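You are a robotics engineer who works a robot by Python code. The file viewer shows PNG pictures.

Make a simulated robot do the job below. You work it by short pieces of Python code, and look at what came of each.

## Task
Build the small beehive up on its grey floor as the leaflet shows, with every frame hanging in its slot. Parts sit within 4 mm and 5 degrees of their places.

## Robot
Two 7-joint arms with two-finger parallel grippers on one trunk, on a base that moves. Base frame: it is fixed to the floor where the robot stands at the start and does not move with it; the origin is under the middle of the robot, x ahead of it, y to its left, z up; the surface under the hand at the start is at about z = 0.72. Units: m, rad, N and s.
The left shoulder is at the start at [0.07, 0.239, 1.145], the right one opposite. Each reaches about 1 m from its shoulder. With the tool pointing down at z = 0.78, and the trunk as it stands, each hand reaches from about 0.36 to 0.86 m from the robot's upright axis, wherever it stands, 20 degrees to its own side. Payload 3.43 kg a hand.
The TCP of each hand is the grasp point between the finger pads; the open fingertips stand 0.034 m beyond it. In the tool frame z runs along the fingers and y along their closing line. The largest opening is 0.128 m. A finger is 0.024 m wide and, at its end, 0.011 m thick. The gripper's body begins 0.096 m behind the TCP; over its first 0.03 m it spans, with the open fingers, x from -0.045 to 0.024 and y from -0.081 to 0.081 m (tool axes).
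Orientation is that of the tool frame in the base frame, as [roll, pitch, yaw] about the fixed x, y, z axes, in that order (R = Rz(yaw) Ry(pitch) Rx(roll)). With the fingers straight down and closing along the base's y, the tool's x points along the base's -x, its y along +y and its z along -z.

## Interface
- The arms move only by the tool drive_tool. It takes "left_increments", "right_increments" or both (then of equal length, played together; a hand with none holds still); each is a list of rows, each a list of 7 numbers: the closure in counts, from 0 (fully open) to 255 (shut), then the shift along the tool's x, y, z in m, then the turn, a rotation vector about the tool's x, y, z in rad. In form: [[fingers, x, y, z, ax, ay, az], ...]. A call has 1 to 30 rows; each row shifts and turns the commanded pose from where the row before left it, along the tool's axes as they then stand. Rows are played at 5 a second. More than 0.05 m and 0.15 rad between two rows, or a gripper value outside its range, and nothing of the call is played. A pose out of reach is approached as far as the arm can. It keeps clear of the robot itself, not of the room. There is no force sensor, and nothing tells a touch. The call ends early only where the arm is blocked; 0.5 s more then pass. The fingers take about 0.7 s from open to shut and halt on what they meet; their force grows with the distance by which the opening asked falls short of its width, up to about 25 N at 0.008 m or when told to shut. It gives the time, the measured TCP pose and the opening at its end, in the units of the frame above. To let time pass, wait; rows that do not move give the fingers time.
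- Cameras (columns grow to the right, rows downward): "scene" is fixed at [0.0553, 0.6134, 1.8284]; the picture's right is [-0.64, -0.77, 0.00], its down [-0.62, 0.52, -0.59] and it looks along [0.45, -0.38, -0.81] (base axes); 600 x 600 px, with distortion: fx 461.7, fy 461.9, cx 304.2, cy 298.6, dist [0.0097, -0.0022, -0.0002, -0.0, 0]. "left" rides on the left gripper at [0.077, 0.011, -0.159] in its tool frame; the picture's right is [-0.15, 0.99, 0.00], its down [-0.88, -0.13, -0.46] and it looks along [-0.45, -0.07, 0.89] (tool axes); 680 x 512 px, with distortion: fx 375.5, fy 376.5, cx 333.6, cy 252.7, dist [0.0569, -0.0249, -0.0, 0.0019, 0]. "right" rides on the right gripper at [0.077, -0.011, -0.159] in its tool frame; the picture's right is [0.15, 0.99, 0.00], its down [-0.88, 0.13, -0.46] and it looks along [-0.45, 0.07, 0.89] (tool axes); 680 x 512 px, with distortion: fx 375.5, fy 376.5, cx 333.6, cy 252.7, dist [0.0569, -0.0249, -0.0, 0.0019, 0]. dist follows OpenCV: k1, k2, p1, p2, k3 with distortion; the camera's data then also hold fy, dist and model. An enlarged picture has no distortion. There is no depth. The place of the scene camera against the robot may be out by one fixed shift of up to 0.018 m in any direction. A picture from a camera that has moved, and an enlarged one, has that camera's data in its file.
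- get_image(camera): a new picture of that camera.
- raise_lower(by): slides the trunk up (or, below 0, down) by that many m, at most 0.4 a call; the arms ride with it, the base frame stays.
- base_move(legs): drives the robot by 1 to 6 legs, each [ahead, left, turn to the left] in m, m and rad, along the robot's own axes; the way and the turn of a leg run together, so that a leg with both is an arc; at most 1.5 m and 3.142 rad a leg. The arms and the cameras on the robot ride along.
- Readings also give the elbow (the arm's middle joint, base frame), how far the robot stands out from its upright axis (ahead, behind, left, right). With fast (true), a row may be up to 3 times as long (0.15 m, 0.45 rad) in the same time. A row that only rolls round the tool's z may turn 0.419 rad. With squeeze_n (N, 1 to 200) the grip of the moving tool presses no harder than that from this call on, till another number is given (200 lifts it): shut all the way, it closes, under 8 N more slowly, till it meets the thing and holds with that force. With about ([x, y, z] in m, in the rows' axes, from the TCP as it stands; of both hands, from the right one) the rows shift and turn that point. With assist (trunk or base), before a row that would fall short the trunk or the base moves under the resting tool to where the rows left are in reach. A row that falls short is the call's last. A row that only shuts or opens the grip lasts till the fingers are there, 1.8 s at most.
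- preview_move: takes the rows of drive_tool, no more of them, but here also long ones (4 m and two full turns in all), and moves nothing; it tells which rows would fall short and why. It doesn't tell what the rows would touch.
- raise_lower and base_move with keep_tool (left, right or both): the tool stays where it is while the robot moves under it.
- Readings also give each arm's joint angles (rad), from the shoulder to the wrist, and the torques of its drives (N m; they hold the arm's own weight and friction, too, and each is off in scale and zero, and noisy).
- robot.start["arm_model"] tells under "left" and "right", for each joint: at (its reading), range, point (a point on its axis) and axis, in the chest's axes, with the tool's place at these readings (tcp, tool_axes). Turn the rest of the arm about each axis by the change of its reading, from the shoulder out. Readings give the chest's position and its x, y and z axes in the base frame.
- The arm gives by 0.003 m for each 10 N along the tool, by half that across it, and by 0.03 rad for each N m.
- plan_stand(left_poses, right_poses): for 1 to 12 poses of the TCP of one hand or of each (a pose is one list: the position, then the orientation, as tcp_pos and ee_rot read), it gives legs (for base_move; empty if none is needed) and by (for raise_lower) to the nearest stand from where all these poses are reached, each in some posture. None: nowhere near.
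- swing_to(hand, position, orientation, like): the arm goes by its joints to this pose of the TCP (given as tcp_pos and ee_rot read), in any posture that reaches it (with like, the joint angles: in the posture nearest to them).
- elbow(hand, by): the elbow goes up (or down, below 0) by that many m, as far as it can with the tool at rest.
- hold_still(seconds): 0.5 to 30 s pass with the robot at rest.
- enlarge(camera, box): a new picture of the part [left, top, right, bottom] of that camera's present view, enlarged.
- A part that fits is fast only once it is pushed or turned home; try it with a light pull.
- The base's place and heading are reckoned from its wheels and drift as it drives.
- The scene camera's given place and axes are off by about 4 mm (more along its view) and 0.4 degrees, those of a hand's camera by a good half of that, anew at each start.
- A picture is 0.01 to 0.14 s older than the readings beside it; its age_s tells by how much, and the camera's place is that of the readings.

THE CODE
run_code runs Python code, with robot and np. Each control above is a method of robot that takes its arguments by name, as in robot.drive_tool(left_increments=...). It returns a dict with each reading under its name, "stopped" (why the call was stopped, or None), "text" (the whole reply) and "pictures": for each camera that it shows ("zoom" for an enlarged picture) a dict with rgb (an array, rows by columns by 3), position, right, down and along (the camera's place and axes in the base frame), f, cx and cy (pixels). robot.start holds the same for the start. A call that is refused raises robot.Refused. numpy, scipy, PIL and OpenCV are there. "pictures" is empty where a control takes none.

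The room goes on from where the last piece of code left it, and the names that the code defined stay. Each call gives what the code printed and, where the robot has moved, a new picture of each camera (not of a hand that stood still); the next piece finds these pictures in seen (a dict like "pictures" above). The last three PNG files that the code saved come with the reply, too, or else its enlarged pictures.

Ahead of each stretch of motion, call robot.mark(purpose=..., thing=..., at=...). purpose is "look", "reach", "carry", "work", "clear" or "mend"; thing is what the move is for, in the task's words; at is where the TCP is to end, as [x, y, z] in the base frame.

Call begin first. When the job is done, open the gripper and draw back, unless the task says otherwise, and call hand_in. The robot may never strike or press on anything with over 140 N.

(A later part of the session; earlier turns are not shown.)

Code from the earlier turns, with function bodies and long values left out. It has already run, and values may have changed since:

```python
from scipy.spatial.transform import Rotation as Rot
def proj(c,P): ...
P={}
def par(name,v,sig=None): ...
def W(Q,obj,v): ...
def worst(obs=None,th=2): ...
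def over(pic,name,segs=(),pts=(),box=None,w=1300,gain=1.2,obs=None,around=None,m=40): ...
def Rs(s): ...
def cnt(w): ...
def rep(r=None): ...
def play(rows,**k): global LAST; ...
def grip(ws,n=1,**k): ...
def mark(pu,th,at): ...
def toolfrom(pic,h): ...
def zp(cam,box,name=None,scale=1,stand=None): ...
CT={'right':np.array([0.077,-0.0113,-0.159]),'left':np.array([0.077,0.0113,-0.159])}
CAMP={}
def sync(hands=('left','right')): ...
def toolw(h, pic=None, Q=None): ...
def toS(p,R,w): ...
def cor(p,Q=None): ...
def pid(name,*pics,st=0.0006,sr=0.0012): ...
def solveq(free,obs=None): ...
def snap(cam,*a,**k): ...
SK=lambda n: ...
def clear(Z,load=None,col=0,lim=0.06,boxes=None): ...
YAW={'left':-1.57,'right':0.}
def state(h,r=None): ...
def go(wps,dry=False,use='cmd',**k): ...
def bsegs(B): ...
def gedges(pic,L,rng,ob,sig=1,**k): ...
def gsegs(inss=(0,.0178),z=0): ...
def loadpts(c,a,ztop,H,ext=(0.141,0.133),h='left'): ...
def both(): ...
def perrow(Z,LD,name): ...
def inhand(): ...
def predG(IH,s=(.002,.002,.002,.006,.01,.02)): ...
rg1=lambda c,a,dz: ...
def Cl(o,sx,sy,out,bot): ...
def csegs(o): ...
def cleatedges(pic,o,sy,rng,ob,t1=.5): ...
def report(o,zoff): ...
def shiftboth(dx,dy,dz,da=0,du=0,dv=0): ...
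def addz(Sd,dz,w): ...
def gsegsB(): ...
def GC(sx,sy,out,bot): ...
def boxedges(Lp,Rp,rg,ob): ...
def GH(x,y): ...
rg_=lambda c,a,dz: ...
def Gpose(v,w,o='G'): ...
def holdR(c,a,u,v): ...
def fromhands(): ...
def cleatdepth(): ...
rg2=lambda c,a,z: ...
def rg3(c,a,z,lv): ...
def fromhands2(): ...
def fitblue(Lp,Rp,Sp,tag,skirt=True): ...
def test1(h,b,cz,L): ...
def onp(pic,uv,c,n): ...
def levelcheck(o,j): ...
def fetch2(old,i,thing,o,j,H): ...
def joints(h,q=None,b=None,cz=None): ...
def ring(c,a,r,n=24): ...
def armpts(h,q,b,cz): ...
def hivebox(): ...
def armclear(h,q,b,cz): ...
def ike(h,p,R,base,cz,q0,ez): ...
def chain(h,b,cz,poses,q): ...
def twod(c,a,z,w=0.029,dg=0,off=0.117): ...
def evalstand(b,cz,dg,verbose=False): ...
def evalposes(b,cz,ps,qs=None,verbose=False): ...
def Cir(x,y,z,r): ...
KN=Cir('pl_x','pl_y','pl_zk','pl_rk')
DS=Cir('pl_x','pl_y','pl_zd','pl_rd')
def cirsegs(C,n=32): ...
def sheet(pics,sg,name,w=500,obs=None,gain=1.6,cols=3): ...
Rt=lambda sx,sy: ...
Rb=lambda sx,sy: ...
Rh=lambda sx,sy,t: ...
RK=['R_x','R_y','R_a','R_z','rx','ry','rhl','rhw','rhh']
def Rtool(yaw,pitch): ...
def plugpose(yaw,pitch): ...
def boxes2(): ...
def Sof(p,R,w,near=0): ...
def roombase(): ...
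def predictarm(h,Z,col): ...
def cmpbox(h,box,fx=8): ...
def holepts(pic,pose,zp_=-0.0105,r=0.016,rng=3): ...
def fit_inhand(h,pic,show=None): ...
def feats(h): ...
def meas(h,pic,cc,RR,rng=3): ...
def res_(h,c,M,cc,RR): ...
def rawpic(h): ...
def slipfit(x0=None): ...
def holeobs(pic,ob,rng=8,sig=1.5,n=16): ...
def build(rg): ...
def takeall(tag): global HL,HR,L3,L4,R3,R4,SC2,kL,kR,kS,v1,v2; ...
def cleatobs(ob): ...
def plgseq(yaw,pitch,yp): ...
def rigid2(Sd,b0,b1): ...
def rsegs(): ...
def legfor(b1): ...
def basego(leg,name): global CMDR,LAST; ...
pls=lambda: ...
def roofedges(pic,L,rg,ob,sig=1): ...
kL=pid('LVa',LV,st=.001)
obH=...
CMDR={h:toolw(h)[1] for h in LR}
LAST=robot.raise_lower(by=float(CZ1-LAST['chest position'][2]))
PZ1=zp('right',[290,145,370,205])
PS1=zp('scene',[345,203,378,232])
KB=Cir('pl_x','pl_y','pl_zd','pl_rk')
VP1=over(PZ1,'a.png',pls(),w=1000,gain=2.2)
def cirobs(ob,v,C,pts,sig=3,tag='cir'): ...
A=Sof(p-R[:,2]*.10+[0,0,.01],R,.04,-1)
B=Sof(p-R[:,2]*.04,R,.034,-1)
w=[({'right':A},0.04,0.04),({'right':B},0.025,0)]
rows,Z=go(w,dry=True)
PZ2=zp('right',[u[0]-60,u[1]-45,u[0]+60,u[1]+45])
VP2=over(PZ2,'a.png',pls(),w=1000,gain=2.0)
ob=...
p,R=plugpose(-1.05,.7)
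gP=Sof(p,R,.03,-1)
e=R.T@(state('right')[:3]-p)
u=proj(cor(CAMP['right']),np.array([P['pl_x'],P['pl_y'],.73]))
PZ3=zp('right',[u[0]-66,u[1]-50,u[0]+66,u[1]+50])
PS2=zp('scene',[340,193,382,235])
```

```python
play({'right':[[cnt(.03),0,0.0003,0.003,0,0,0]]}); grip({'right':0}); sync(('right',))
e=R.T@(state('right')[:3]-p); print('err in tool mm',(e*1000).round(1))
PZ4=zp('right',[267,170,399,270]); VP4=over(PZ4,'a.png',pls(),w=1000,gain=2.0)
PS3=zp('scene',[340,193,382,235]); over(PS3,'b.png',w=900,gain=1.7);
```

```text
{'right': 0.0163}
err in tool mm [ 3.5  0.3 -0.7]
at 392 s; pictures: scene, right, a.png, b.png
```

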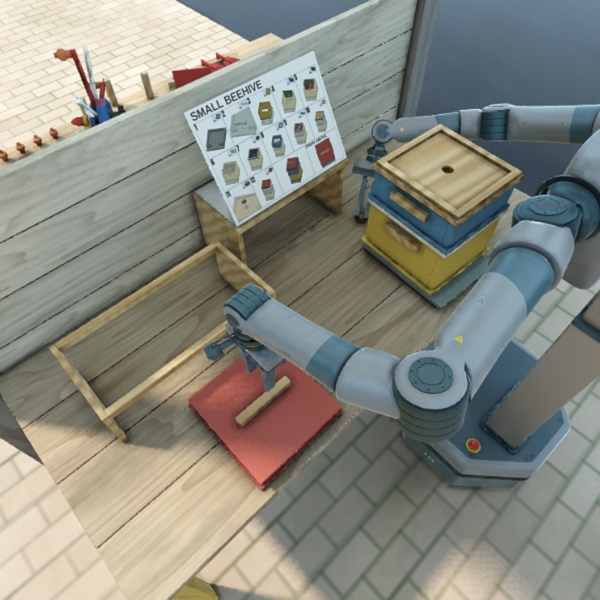

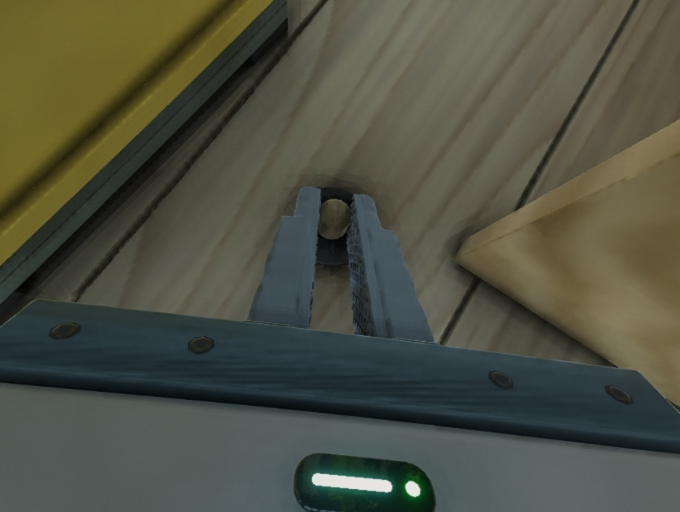

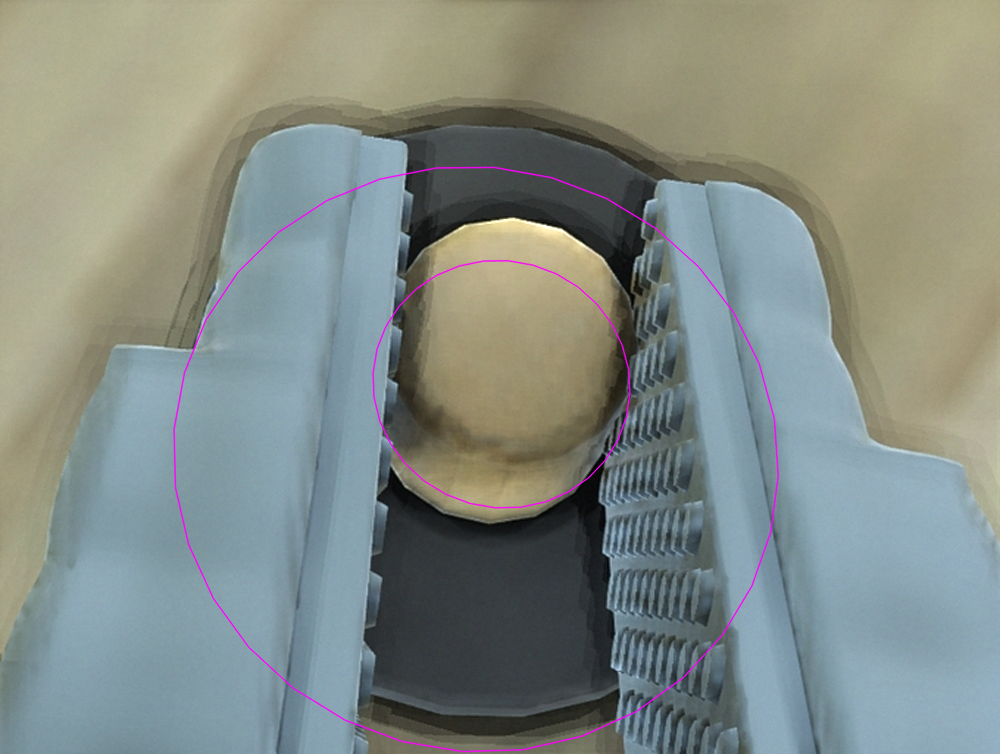

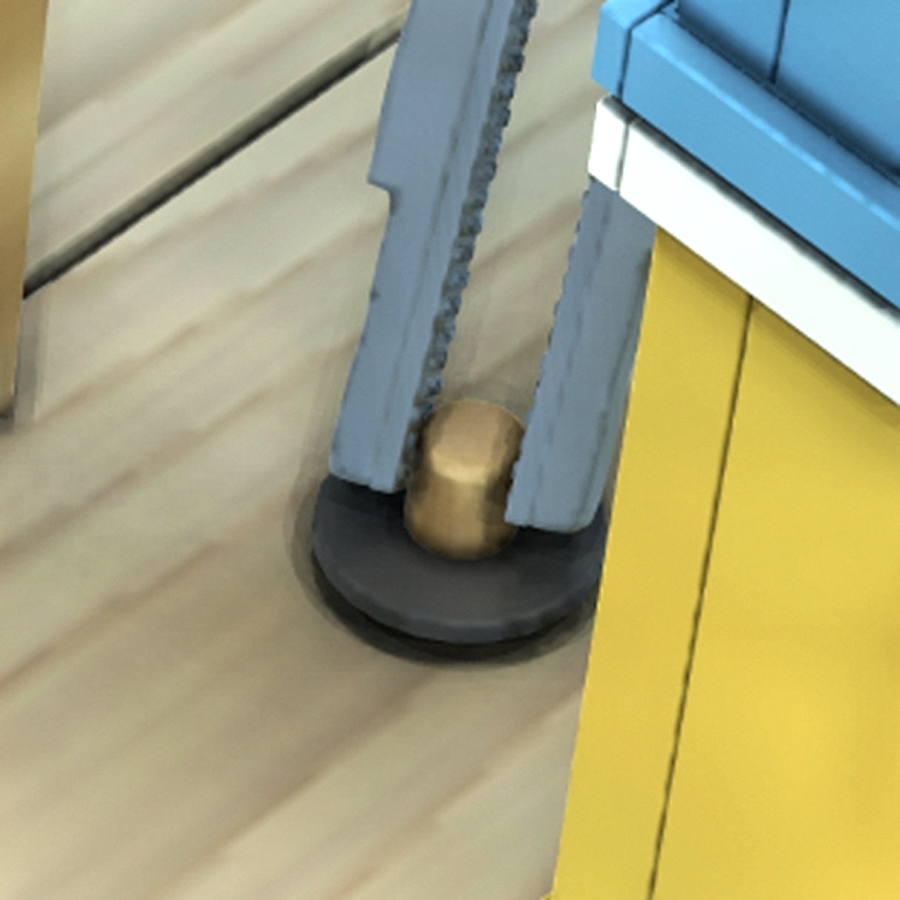

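```python
for it in range(3):
    ob=[]; cirobs(ob,VP4,DS,[(470,125),(600,150)]); cirobs(ob,VP4,KN,[(512,218),(425,246),(592,246)]); cirobs(ob,VP4,KB,[(495,522),(418,494),(568,501)])
    solveq(['pl_x','pl_y'],ob)
worst(ob)
pt_,Rt_=toolw('right',PZ4); PIH=Rt_.T@(np.array([P['pl_x'],P['pl_y'],P['pl_zd']])-pt_); PAX=Rt_.T@[0,0,1.]; print(PIH,PAX)
LDP=np.array([PIH+Rt_.T@[.023*np.cos(t),.023*np.sin(t),z] for t in np.linspace(0,6.28,12) for z in(0,-.008)])
s0=toS(state('right')[:3],CMDR['right'],0.); s0=Sof(s0[:3],Rs(s0),0.,-1)
ZSEAT=P['C_z']-.010+.003   # disc top when seated
pl0=np.array([P['pl_x'],P['pl_y'],P['pl_zd']])
def plat(x,y,z): s=s0.copy(); s[:3]+=np.array([x,y,z])-pl0; return {'right':s}
hx_,hy_=P['C_x'],P['C_y']
w=[(plat(pl0[0],pl0[1],.76),0.015,0.015),(plat(pl0[0]-.005,pl0[1]-.025,.9),0.042,0.06),(plat(.76,-.29,1.115),0.045,0.06),(plat(hx_+.02,hy_,1.105),0.04,0.025),(plat(hx_,hy_,ZSEAT+.018),0.018,0)]
rows,Z=go(w,dry=True); clear(Z,LDP,0,.1,boxes=boxes2()); print(predictarm('right',Z,0)); print(perrow(Z,LDP,'hive'))
```

```text
rms 1.43 pl_x=0.7760; pl_y=-0.2530
rms 0.74 pl_x=0.7762; pl_y=-0.2529
rms 0.73 pl_x=0.7762; pl_y=-0.2529
[-0.0101  0.0003  0.0419] [ 0.6449  0.002  -0.7643]
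19 rows; every row is in reach
19 rows; clearance: hand-hive 43@7, hand-leaflet 49@0, hand-leaflet base 50@0, hand-shelf 38@0, fingers-hive 16@19, fingers-shelf 41@0, load-hive 3@19, load-shelf 41@0, fingers-leaflet base 70@6, fingers-leaflet 68@6, load-leaflet 70@8, load-leaflet base 72@7, load-cleat 48@19, fingers-cleat 61@19
({'hive': 51, 'leaflet': 137, 'shelf': 133, 'wall': 155}, array([ 0.62, -0.76,  1.17]), np.float64(0.0), array([ 1.45,  0.5 , -1.17,  2.11, -1.18,  1.28, -0.45]))
[69. 69. 69. 68. 67. 66. 64. 63. 61. 58. 56. 52. 46. 43. 41. 40. 36. 26. 13.  3.]
at 392 s; pictures: scene
```

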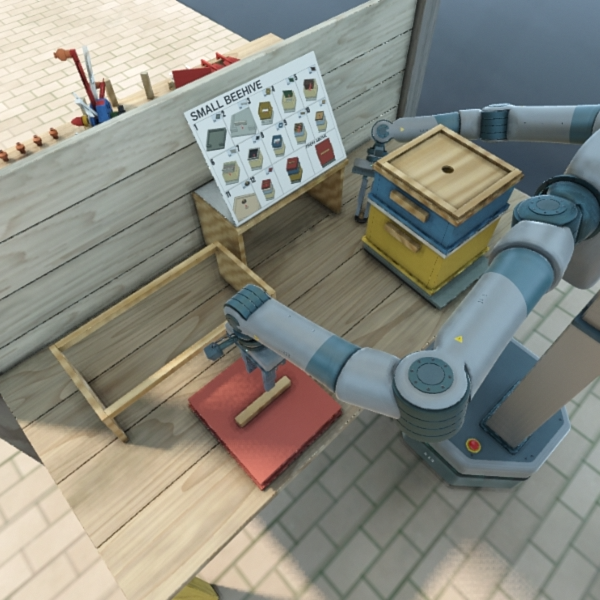

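```python
w=[(plat(pl0[0],pl0[1],.76),0.015,0.015),(plat(pl0[0]+.004,pl0[1]-.025,.9),0.042,0.06),(plat(.765,-.29,1.115),0.045,0.06),(plat(hx_+.02,hy_,1.105),0.04,0.025),(plat(hx_,hy_,ZSEAT+.021),0.018,0)]
rows,Z=go(w,dry=True); clear(Z,LDP,0,.06,boxes=boxes2())
mark('carry','plug',plat(hx_,hy_,ZSEAT)['right']); go(w); rep()
def plugpred():
    p,R=toolw('right'); c=p+R@PIH; par('pl_x',c[0],.003);par('pl_y',c[1],.003);par('pl_zd',c[2],.0012); P['pl_zk']=c[2]+.0178; print('plug predicted',c.round(4),'axis',(R@PAX).round(3))
plugpred()
HOc=lambda t:(lambda Q:W(Q,'C',[.016*np.cos(t),.016*np.sin(t),Q['C_z']-.010]))
PZ5=zp('right',[267,170,399,270]); VP5=over(PZ5,'a.png',pls()+cirsegs(HOc),w=1000,gain=1.5)
PS5=zp('scene',[426,142,468,184]); VS5=over(PS5,'b.png',pls()+cirsegs(HOc),w=1000,gain=1.3)
RV5=snap('right',[0,0,680,400],(3,2),2.5); over(RV5,'c.png',gsegs(),w=1400,gain=1.2);
```

```text
19 rows; every row is in reach
19 rows; clearance: hand-hive 50@0, hand-leaflet 49@0, hand-leaflet base 50@0, hand-shelf 38@0, fingers-shelf 41@0, load-shelf 41@0, fingers-hive 19@19, load-hive 6@19, load-cleat 51@19
19 rows right err [-1.1 -2.3 -3.8  2.3 -1.7  1.8] w 0.0162
left [ 0.4553  0.3959  0.9224 -1.5194  0.0016  0.0038] w 0.0498 q [ 1.34  1.82 -1.54  1.7   1.6  -1.37 -1.66] el [0.13 0.32 1.22]
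right [ 0.5533 -0.3102  1.1086 -1.0467  0.6053  0.3502] w 0.0162 q [ 1.44  0.5  -1.15  2.14 -1.19  1.29 -0.43] el [ 0.62 -0.75  1.17]
t 396.3 base [0.1544, -0.3442, 0.033] chest [0.1599, -0.3407, 1.2076] stopped None
plug predicted [ 0.5439 -0.2934  1.07  ] axis [0.001 0.002 1.   ]
at 396 s; pictures: scene, right, a.png, b.png, c.png
```

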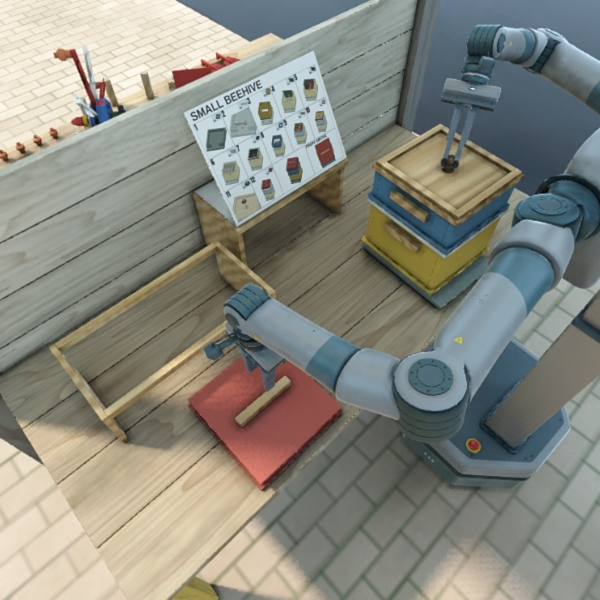

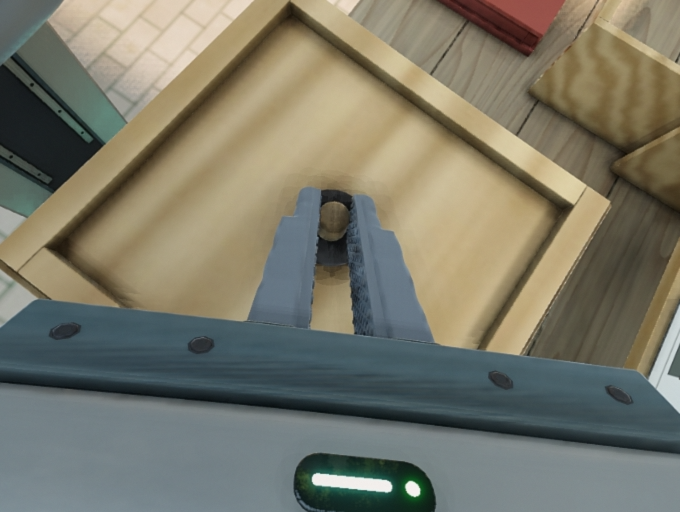

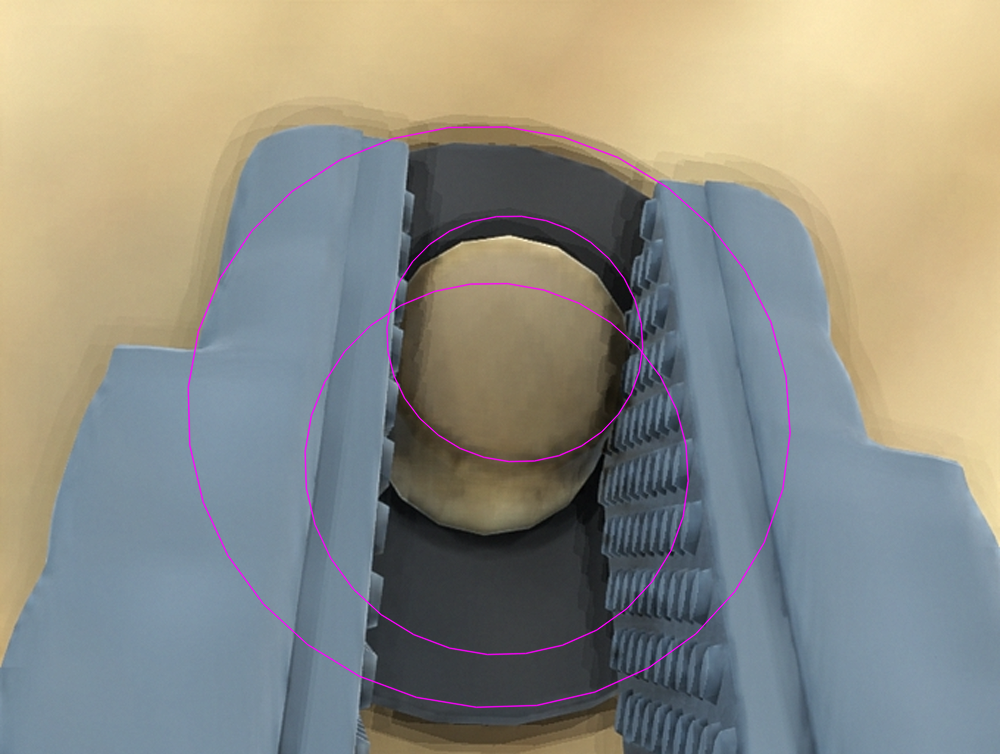

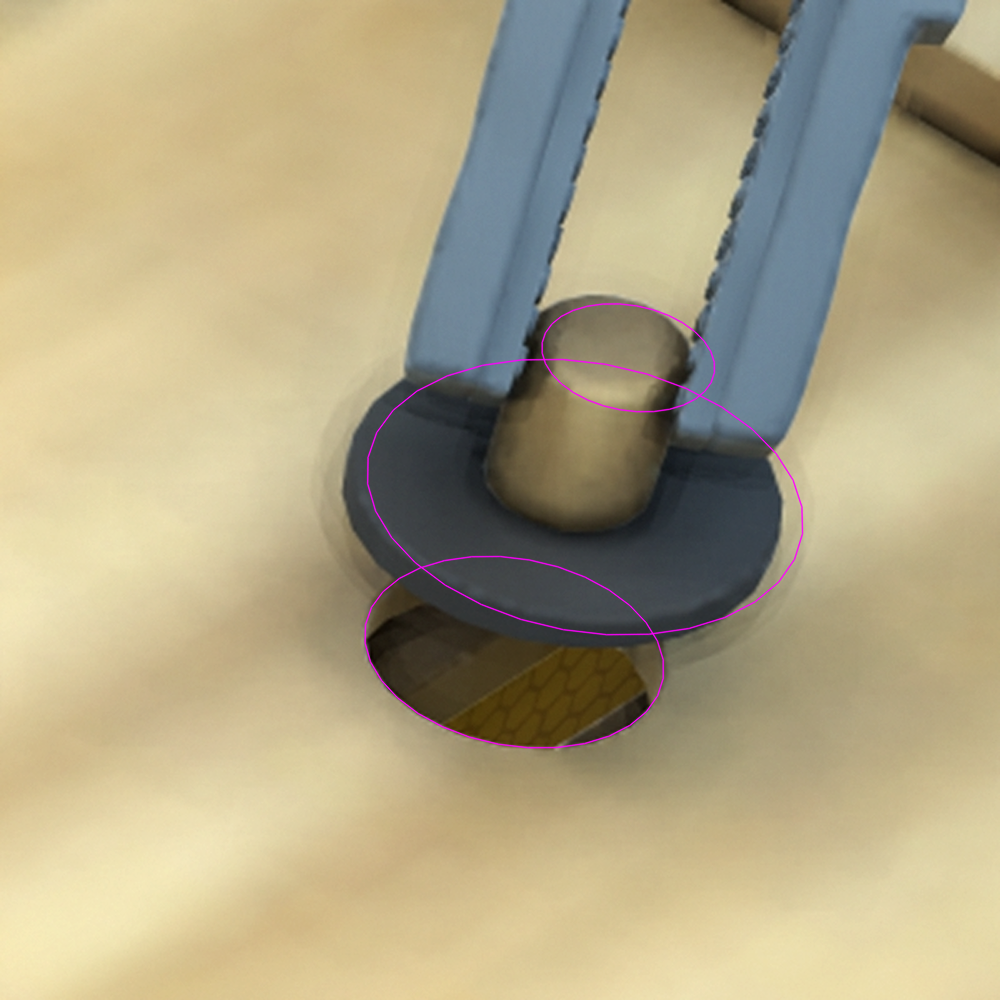

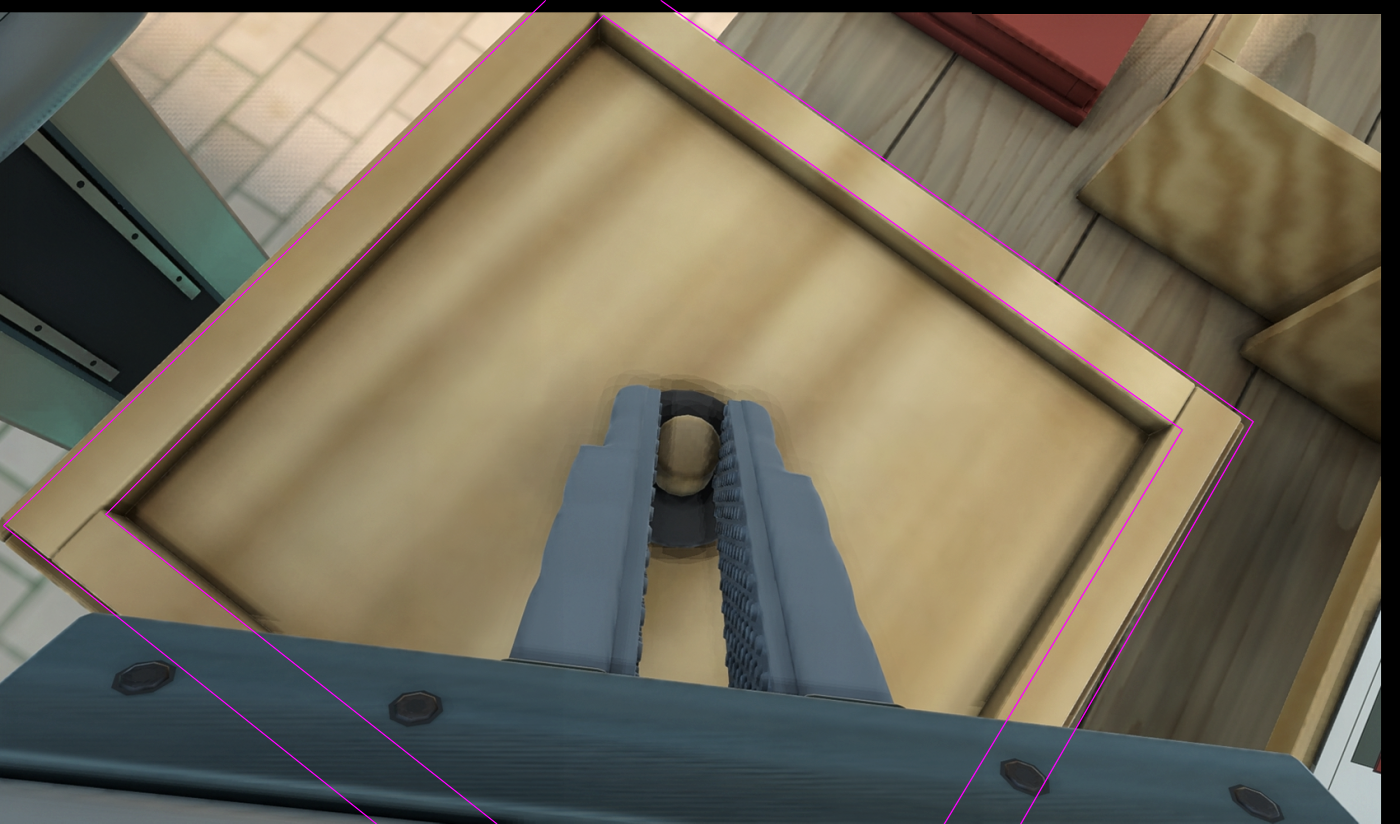

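```python
kR=pid('RV5',RV5,PZ5,VP5,st=.0025,sr=.002); kS=pid('PS5',PS5,VS5,st=.0003,sr=.0001)
par('pl_u',0,.05);par('pl_v',0,.05);par('pl_hk',.0178,.0005);par('pl_zd',P['pl_zd'],.004);par('pl_rk',.009,.0002);par('pl_rd',.023,.0002)
def PC(r,z): return lambda t:(lambda Q:np.array([Q['pl_x'],Q['pl_y'],Q['pl_zd']])+Rot.from_rotvec([Q['pl_u'],Q['pl_v'],0]).as_matrix()@np.array([Q[r]*np.cos(t),Q[r]*np.sin(t),Q['pl_hk'] if z=='k' else z]))
DS,KB,KN,DB=PC('pl_rd',0),PC('pl_rk',0),PC('pl_rk','k'),PC('pl_rd',-.003)
PK=['pl_x','pl_y','pl_zd','pl_u','pl_v','pl_hk','pl_rk','pl_rd']
for it,rg in enumerate((14,6,4)):
    ob=[]
    gedges(RV5,[('F',.0178,0,.05,.9),('F',0,0,.15,.8),('L',.0178,0,.05,.95),('L',0,0,.25,.95),('B',.0178,0,.65,.95),('R',.0178,0,.02,.15)],rg,ob)
    cirobs(ob,VP5,DS,[(470,143),(600,168)]); cirobs(ob,VP5,KN,[(510,236),(425,263),(588,264)]); cirobs(ob,VP5,KB,[(487,535),(410,506),(562,514)]); cirobs(ob,VP5,DB,[(500,724)],5)
    cirobs(ob,VS5,DS,[(347,465),(380,396),(782,510)],3); cirobs(ob,VS5,DB,[(610,648),(440,606),(745,602),(350,515)],3); cirobs(ob,VS5,KN,[(602,295),(548,311),(672,322)],3); cirobs(ob,VS5,KB,[(578,532),(485,470),(640,512)],3)
    cirobs(ob,VS5,HOc,[(365,640),(535,748),(664,668),(420,716),(630,728)],2)
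    solveq(PK+kR+kS,ob)
worst(ob); print([float(round(P[k]*1000,1)) for k in kR+kS]); print('offset from seat mm',((np.array([P['pl_x'],P['pl_y'],P['pl_zd']])-[hx_,hy_,ZSEAT])*1000).round(1),P['pl_u'],P['pl_v'])
p_,R_=toolfrom(cor(PZ5),'right'); print('in hand now',(R_.T@(np.array([P['pl_x'],P['pl_y'],P['pl_zd']])-p_)*1000).round(1),'was',(PIH*1000).round(1))
over(VP5,'a.png',pls()+cirsegs(HOc),w=800,gain=1,obs=ob); over(VS5,'b.png',pls()+cirsegs(DB)+cirsegs(HOc),w=800,gain=1,obs=ob);
```

```text
rms 0.73 pl_x=0.5468; pl_y=-0.2939; pl_zd=1.0698; pl_u=0.0018; pl_v=-0.0157; pl_hk=0.0174; pl_rk=0.0088; pl_rd=0.0229
rms 0.62 pl_x=0.5469; pl_y=-0.2939; pl_zd=1.0697; pl_u=-0.0005; pl_v=-0.0127; pl_hk=0.0175; pl_rk=0.0088; pl_rd=0.0229
rms 0.62 pl_x=0.5469; pl_y=-0.2939; pl_zd=1.0697; pl_u=-0.0004; pl_v=-0.0127; pl_hk=0.0175; pl_rk=0.0088; pl_rd=0.0229
[2.2, 0.8, -0.1, -1.8, 1.2, -0.3, 0.1, -0.0, 0.0, -0.0, 0.1, 0.0]
offset from seat mm [ 1.8 -2.9 16.8] -0.0004222745847901504 -0.01267922516915678
in hand now [-8.  -0.1 41.8] was [-10.1   0.3  41.9]
at 396 s; pictures: a.png, b.png
```

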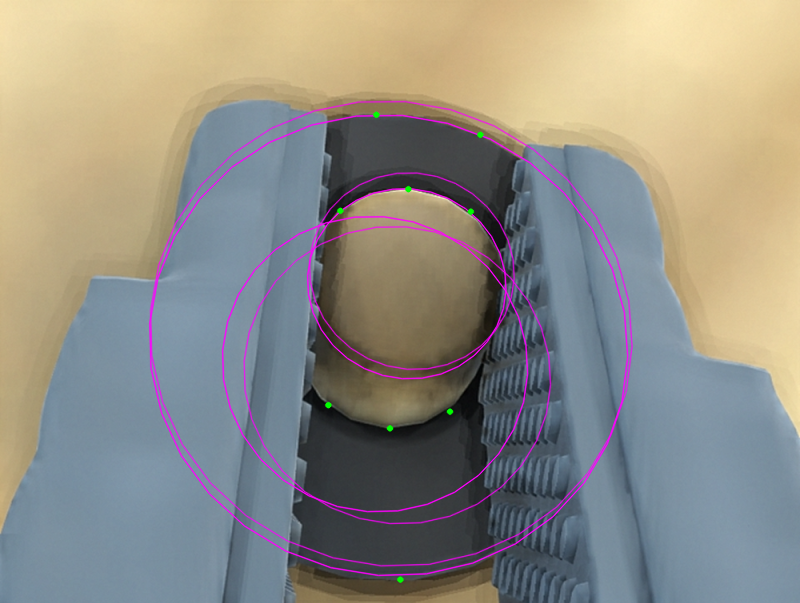

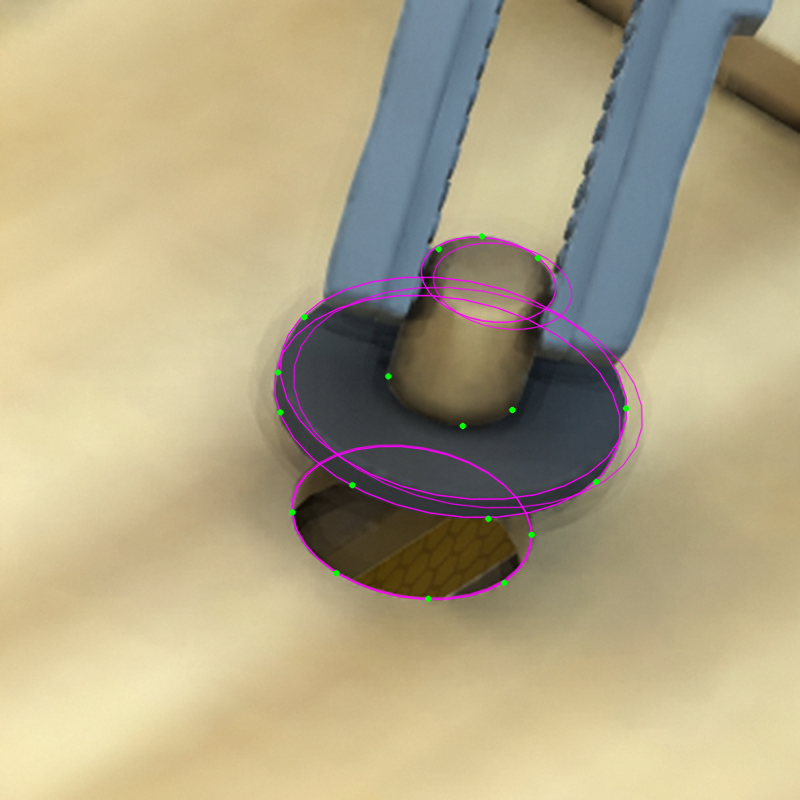

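```python
def shift1(h,dx,dy,dz,w=0.):
    s=toS(state(h)[:3]+[dx,dy,dz],CMDR[h],w); s[3]+=2*np.pi*np.round((YAW[h]-s[3])/(2*np.pi)); return {h:s}
PIH=R_.T@(np.array([P['pl_x'],P['pl_y'],P['pl_zd']])-p_)
go([(shift1('right',-.0021,.0022,-.010),0.004,0)])
def plugpred():
    p,R=toolw('right'); c=p+R@PIH; par('pl_x',c[0]+.002,.003);par('pl_y',c[1],.003);par('pl_zd',c[2]+.001,.003); print('plug predicted',c.round(4))
plugpred()
PZ6=zp('right',[267,170,399,270]); VP6=over(PZ6,'a.png',w=1000,gain=1.5)
PS6=zp('scene',[426,142,468,184]); VS6=over(PS6,'b.png',w=1000,gain=1.3)
RV6=snap('right',[0,0,680,400],(3,2),2.5)
```

```text
3 rows right err [ 0.6  2.1 -1.8  3.5 -0.7  0.2] w 0.0162
plug predicted [ 0.5414 -0.2879  1.0596]
at 397 s; pictures: scene, right, a.png, b.png
```

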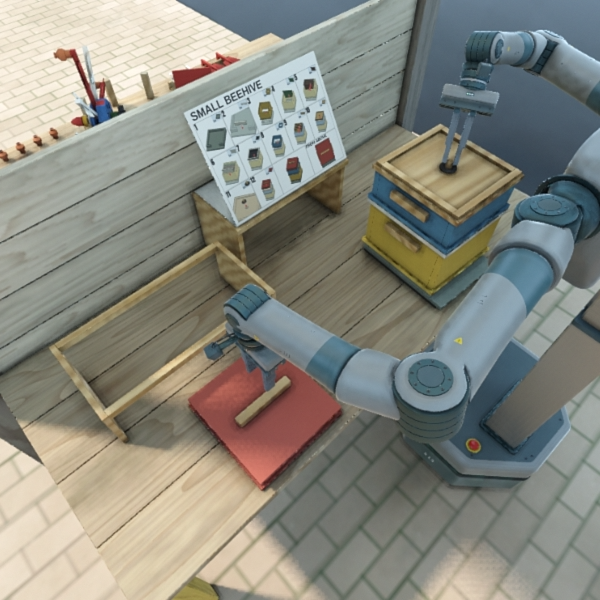

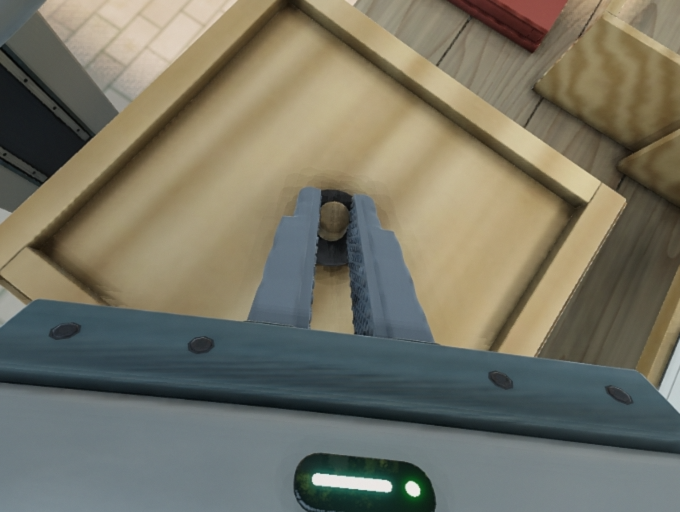

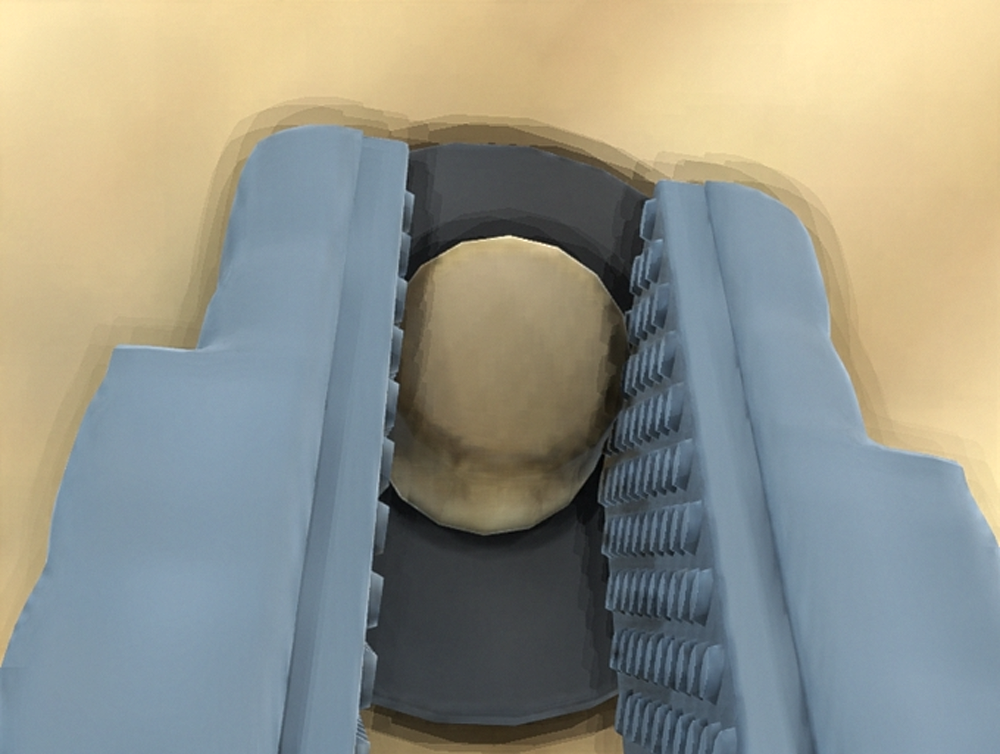

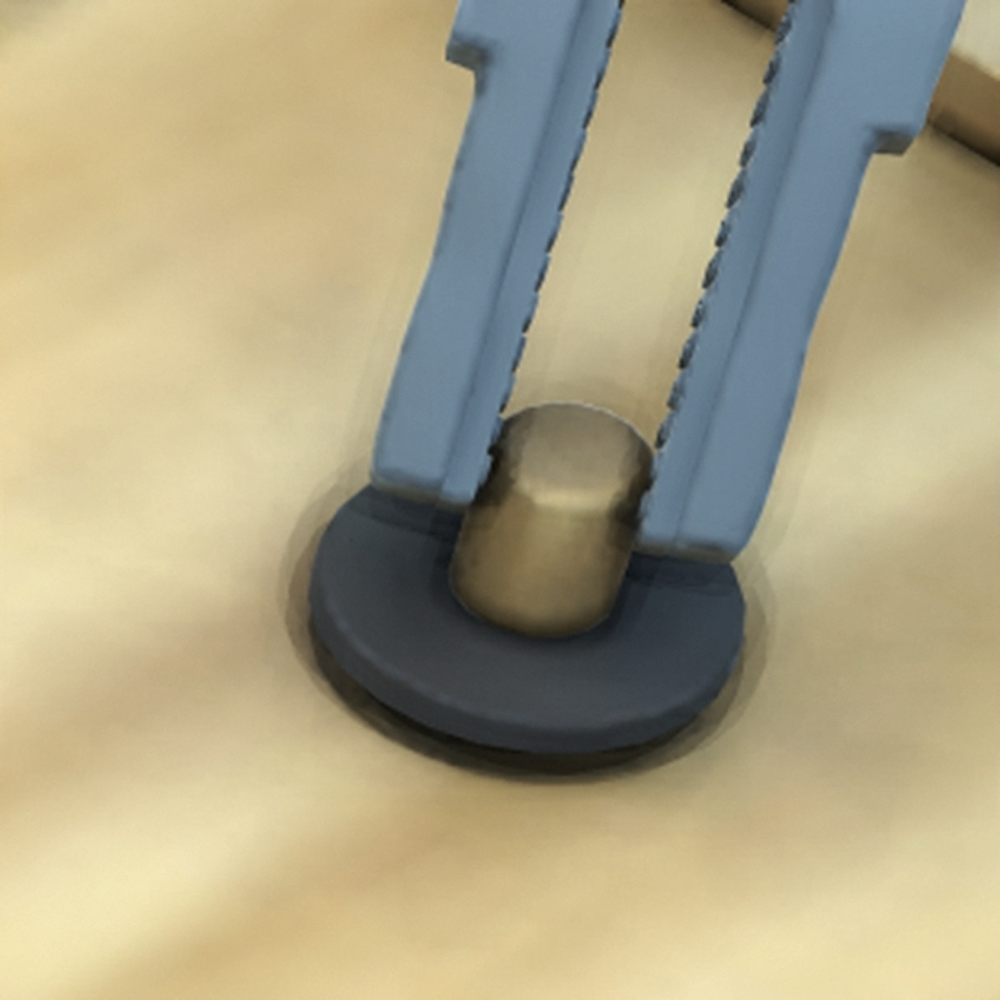

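```python
kR=pid('RV6',RV6,PZ6,VP6,st=.0025,sr=.002); kS=pid('PS6',PS6,VS6,st=.0002,sr=.0001)
for k in('pl_hk','pl_rk','pl_rd'): par(k,P[k],.0002)
par('pl_u',P['pl_u'],.02);par('pl_v',P['pl_v'],.02)
def plugfit(RV_,VP_,VS_,sp,rgs=(14,6,4)):
    for rg in rgs:
        ob=[]
        gedges(RV_,[('F',.0178,0,.05,.85),('F',0,0,.15,.75),('L',.0178,0,.1,.95),('L',0,0,.3,.95),('B',.0178,0,.68,.95),('R',.0178,0,.02,.12)],rg,ob)
        cirobs(ob,VP_,DS,sp['hDS']); cirobs(ob,VP_,KN,sp['hKN']); cirobs(ob,VP_,KB,sp['hKB']); cirobs(ob,VP_,DB,sp['hDB'],5)
        cirobs(ob,VS_,DS,sp['DS'],3); cirobs(ob,VS_,DB,sp['DB'],3); cirobs(ob,VS_,KN,sp['KN'],3); cirobs(ob,VS_,KB,sp['KB'],3)
        solveq(PK+kR+kS,ob)
    worst(ob); print([float(round(P[k]*1000,1)) for k in kR+kS]); print('offset from seat mm',((np.array([P['pl_x'],P['pl_y'],P['pl_zd']])-[hx_,hy_,ZSEAT])*1000).round(1)); return ob
sp=dict(hDS=[(470,143),(600,168)],hKN=[(510,236),(425,263),(588,264)],hKB=[(487,535),(410,506),(562,514)],hDB=[(500,724)],DS=[(311,575),(345,505),(745,620)],DB=[(565,752),(400,711),(705,708),(313,620)],KN=[(565,403),(512,417),(635,427)],KB=[(540,637),(450,578),(603,617)])
ob=plugfit(RV6,VP6,VS6,sp)
p_,R_=toolfrom(cor(PZ6),'right'); print('in hand now',(R_.T@(np.array([P['pl_x'],P['pl_y'],P['pl_zd']])-p_)*1000).round(1),'was',(PIH*1000).round(1))
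over(VS6,'b.png',pls()+cirsegs(DB)+cirsegs(HOc),w=800,gain=1,obs=ob); over(RV6,'c.png',gsegs(),w=1200,gain=1.2,obs=ob);
```

```text
rms 0.63 pl_x=0.5456; pl_y=-0.2914; pl_zd=1.0576; pl_u=-0.0080; pl_v=0.0019; pl_hk=0.0175; pl_rk=0.0086; pl_rd=0.0229
rms 0.68 pl_x=0.5458; pl_y=-0.2915; pl_zd=1.0576; pl_u=-0.0056; pl_v=-0.0078; pl_hk=0.0175; pl_rk=0.0088; pl_rd=0.0230
rms 0.68 pl_x=0.5458; pl_y=-0.2915; pl_zd=1.0576; pl_u=-0.0059; pl_v=-0.0080; pl_hk=0.0175; pl_rk=0.0088; pl_rd=0.0230
[2.8, 0.0, -1.8, -0.6, 1.1, -0.6, 0.0, -0.0, 0.0, -0.0, 0.0, 0.0]
offset from seat mm [ 0.7 -0.5  4.8]
in hand now [-8.1 -0.1 42. ] was [-8.  -0.1 41.8]
at 397 s; pictures: b.png, c.png
```

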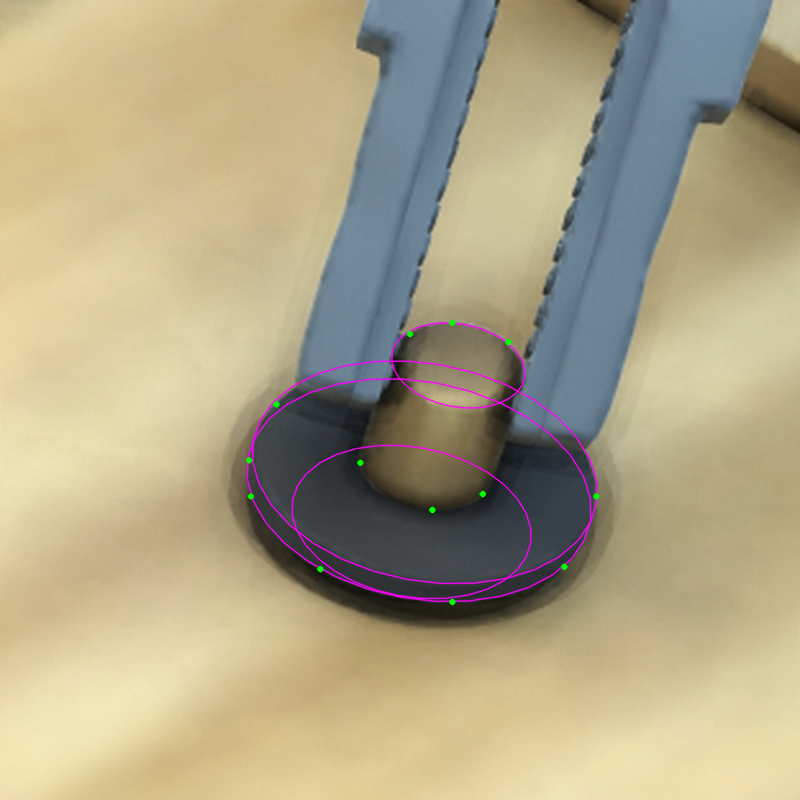

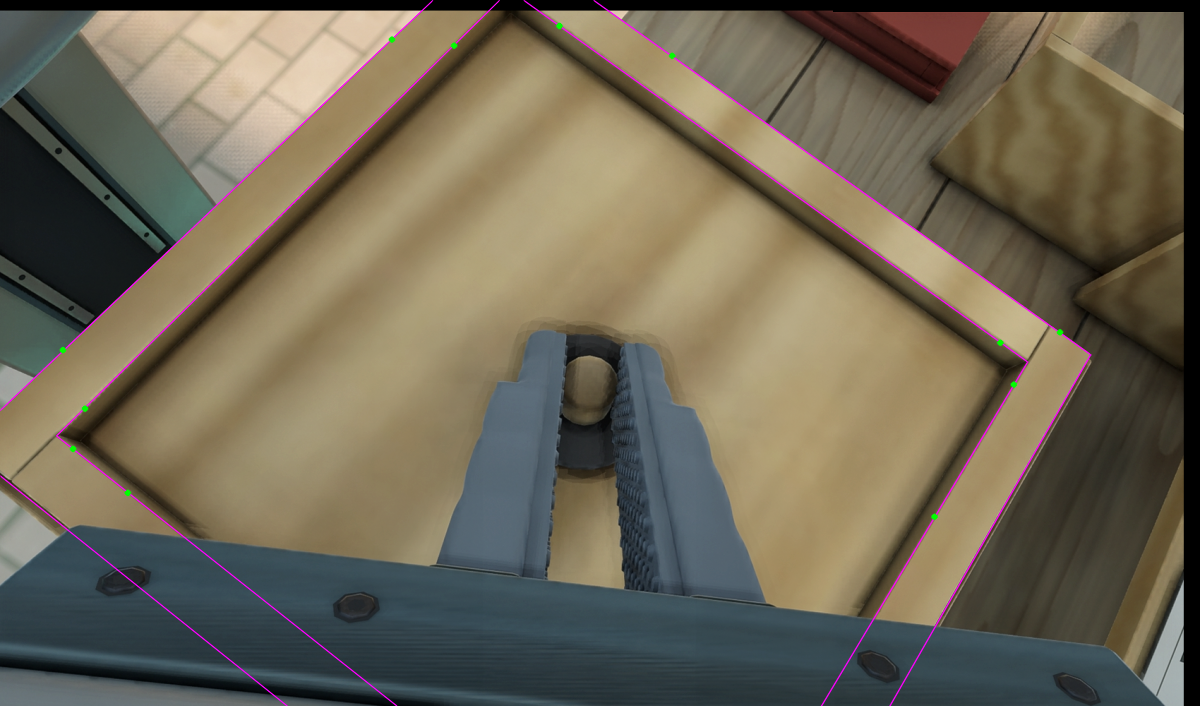

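```python
go([(shift1('right',-.0006,.0003,-.0066),0.003,0)])
par('pl_x',hx_,.003);par('pl_y',hy_,.003);par('pl_zd',ZSEAT,.003); P['pl_u']=P['pl_v']=0
PZ7=zp('right',[267,170,399,270]); VP7=over(PZ7,'a.png',w=1000,gain=1.5)
PS7=zp('scene',[426,142,468,184]); VS7=over(PS7,'b.png',w=1000,gain=1.3); over(PS7,'c.png',pls()+cirsegs(DB),w=700,gain=1.3)
RV7=snap('right',[0,0,680,400],(3,2),2.5)
```

```text
3 rows right err [ 1.  -1.5  3.2  0.6  0.1  0.8] w 0.0162
at 398 s; pictures: scene, right, a.png, b.png, c.png
```

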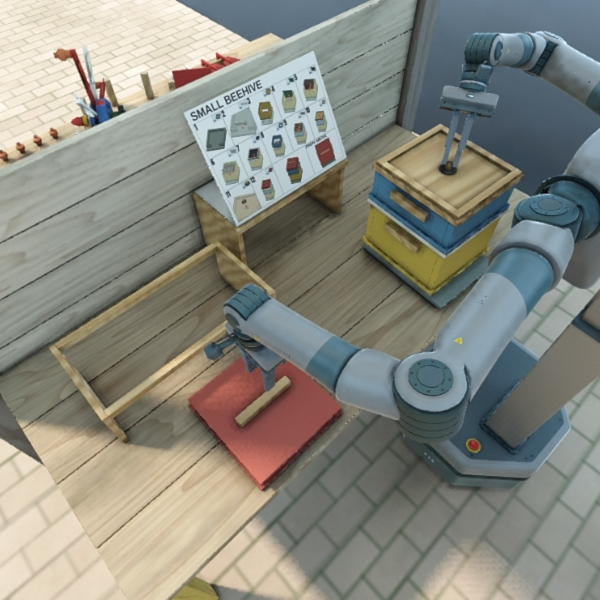

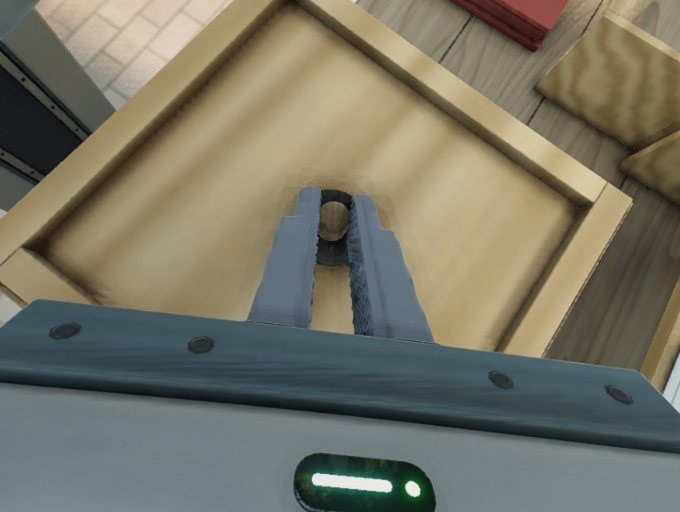

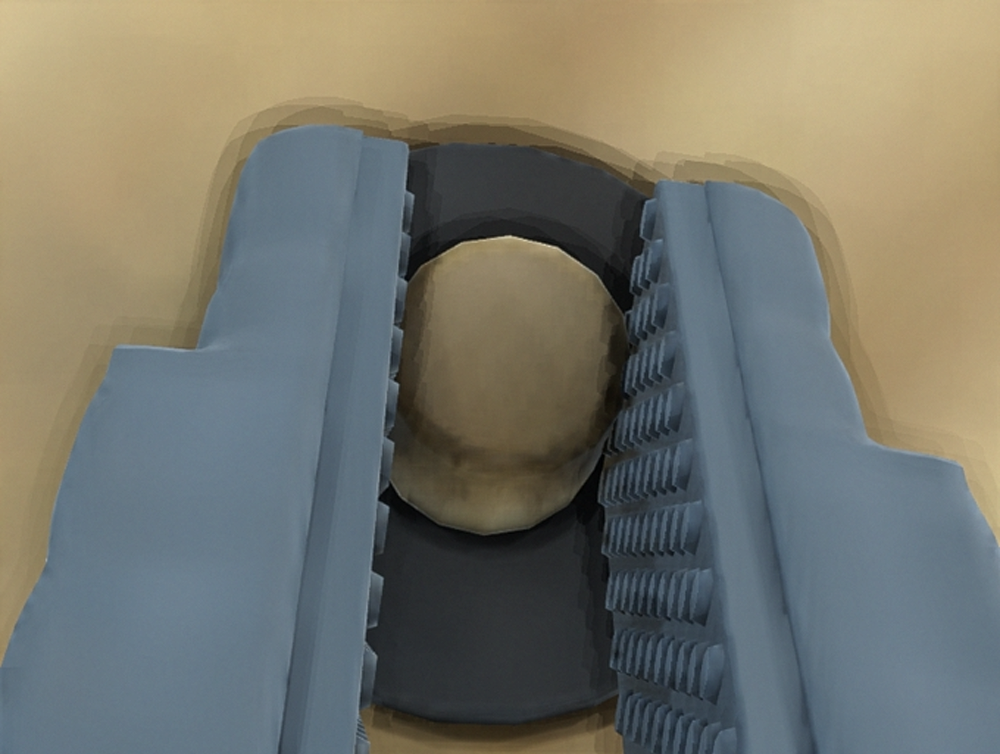

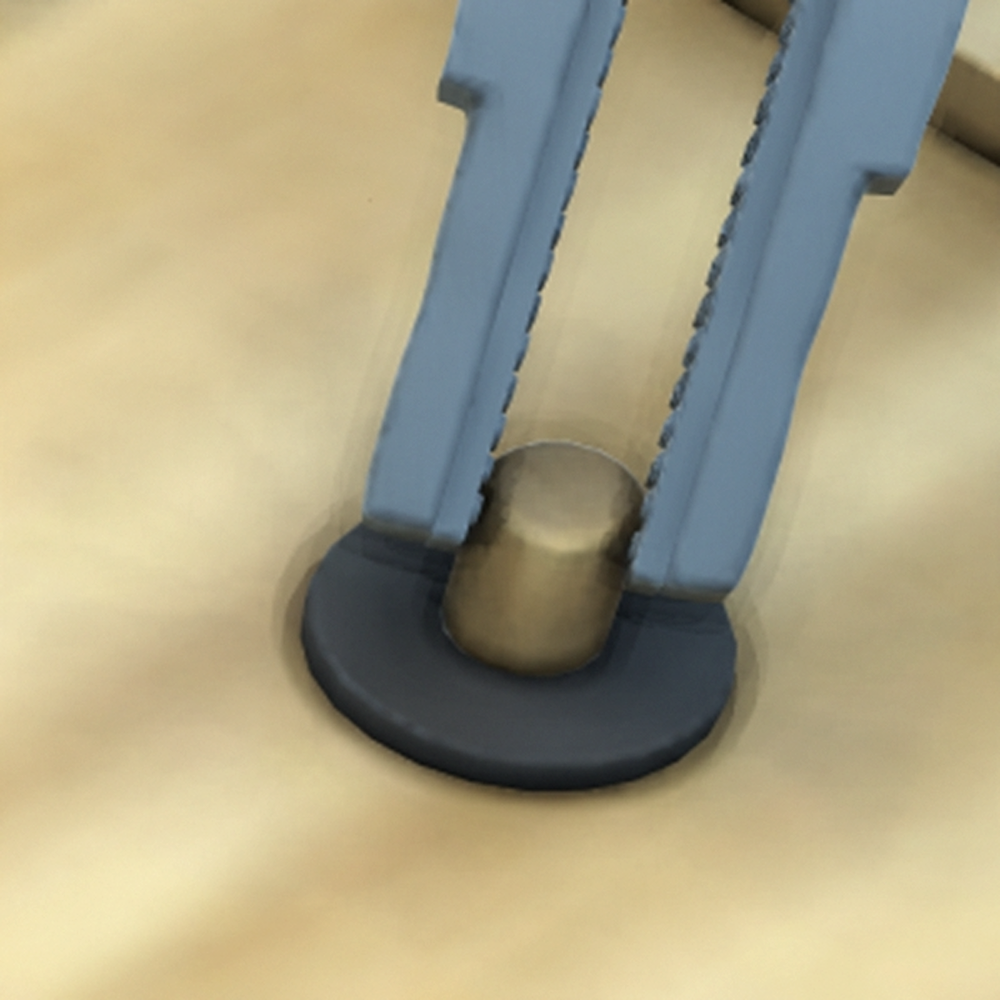

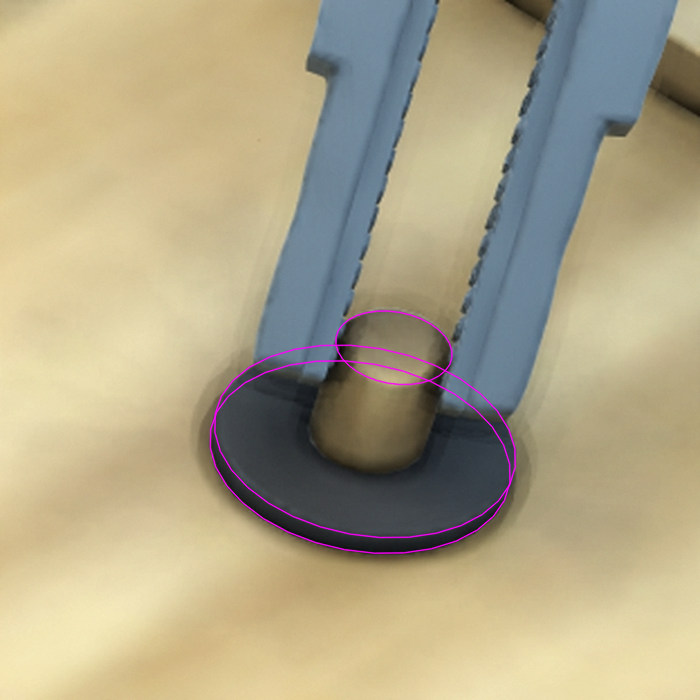

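```python
LV3=snap('left',[40,0,640,400],(2,2),2); LH3=zp('left',[235,30,415,270])
kL3=pid('LV3',LV3,LH3,st=.002,sr=.0015)
for k,s_ in zip(RK,(.002,.002,.006,.003,.002,.002,.002,.001,.003)): par(k,P[k],s_)
for k,s_ in zip(SK('sH'),(.002,.002,.003)): par(k,P[k],s_)
RVs=snap('right',[400,0,600,90],(2,1),5); kRs=pid('RVs',RVs,st=.002,sr=.0015)
obH2=[o for o in obH if o[5]!='roofFk']
for rg in(14,5):
    ob=[]; roofedges(LV3,[('F','t',.15,.9),('B','t',.1,.75),('R','t',.3,.58),('R','t',.85,.97)],rg,ob)
    roofedges(LH3,[('F','h',.1,.9),('B','h',.1,.9),('L','h',.25,.75),('R','h',.25,.75)],rg,ob,1.5)
    solveq(SK('sH')+RK+kL3+kL+kR[:0]+[k for k in P if k.startswith('RVa_')],ob+obH2)
worst(ob+obH2); print([float(round(P[k]*1000,1)) for k in kL3])
over(LV3,'a.png',rsegs(),w=1100,gain=1.2,obs=ob); over(RVs,'b.png',rsegs(),w=1000,gain=1.8)
Rv=Rtool(-1.05,1.24); pv=np.array([.76,-.66,1.22])-Rv@CT['right']; print(pv)
view={'right':Sof(pv,Rv,.032,-1)}
print(evalposes(*roombase(),[view],qs=(None,np.array(LAST['right_joint angles'])),verbose=True))
```

```text
rms 0.56 sH_x=-0.0054; sH_y=-0.0065; sH_a=-0.0069; R_x=0.4537; R_y=0.4002; R_a=0.0607; R_z=0.7582; rx=0.1389; ry=0.1309; rhl=0.0801; rhw=0.0110; rhh=0.0249
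rms 0.55 sH_x=-0.0054; sH_y=-0.0065; sH_a=-0.0069; R_x=0.4537; R_y=0.4002; R_a=0.0607; R_z=0.7582; rx=0.1389; ry=0.1309; rhl=0.0801; rhw=0.0110; rhh=0.0249
[2.7, 0.4, -1.0, -0.5, -1.3, 0.9]
[ 0.7074 -0.5456  1.0955]
right 0 0.0 [ 1.07  0.79 -0.81  1.47 -0.71  1.69 -1.26] {'hive': 214, 'leaflet': 497, 'shelf': 521, 'wall': 216} [ 0.52 -0.87  1.07]
{'right': (0.0, 0.31, 214, 1.47)}
at 398 s; pictures: a.png, b.png
```

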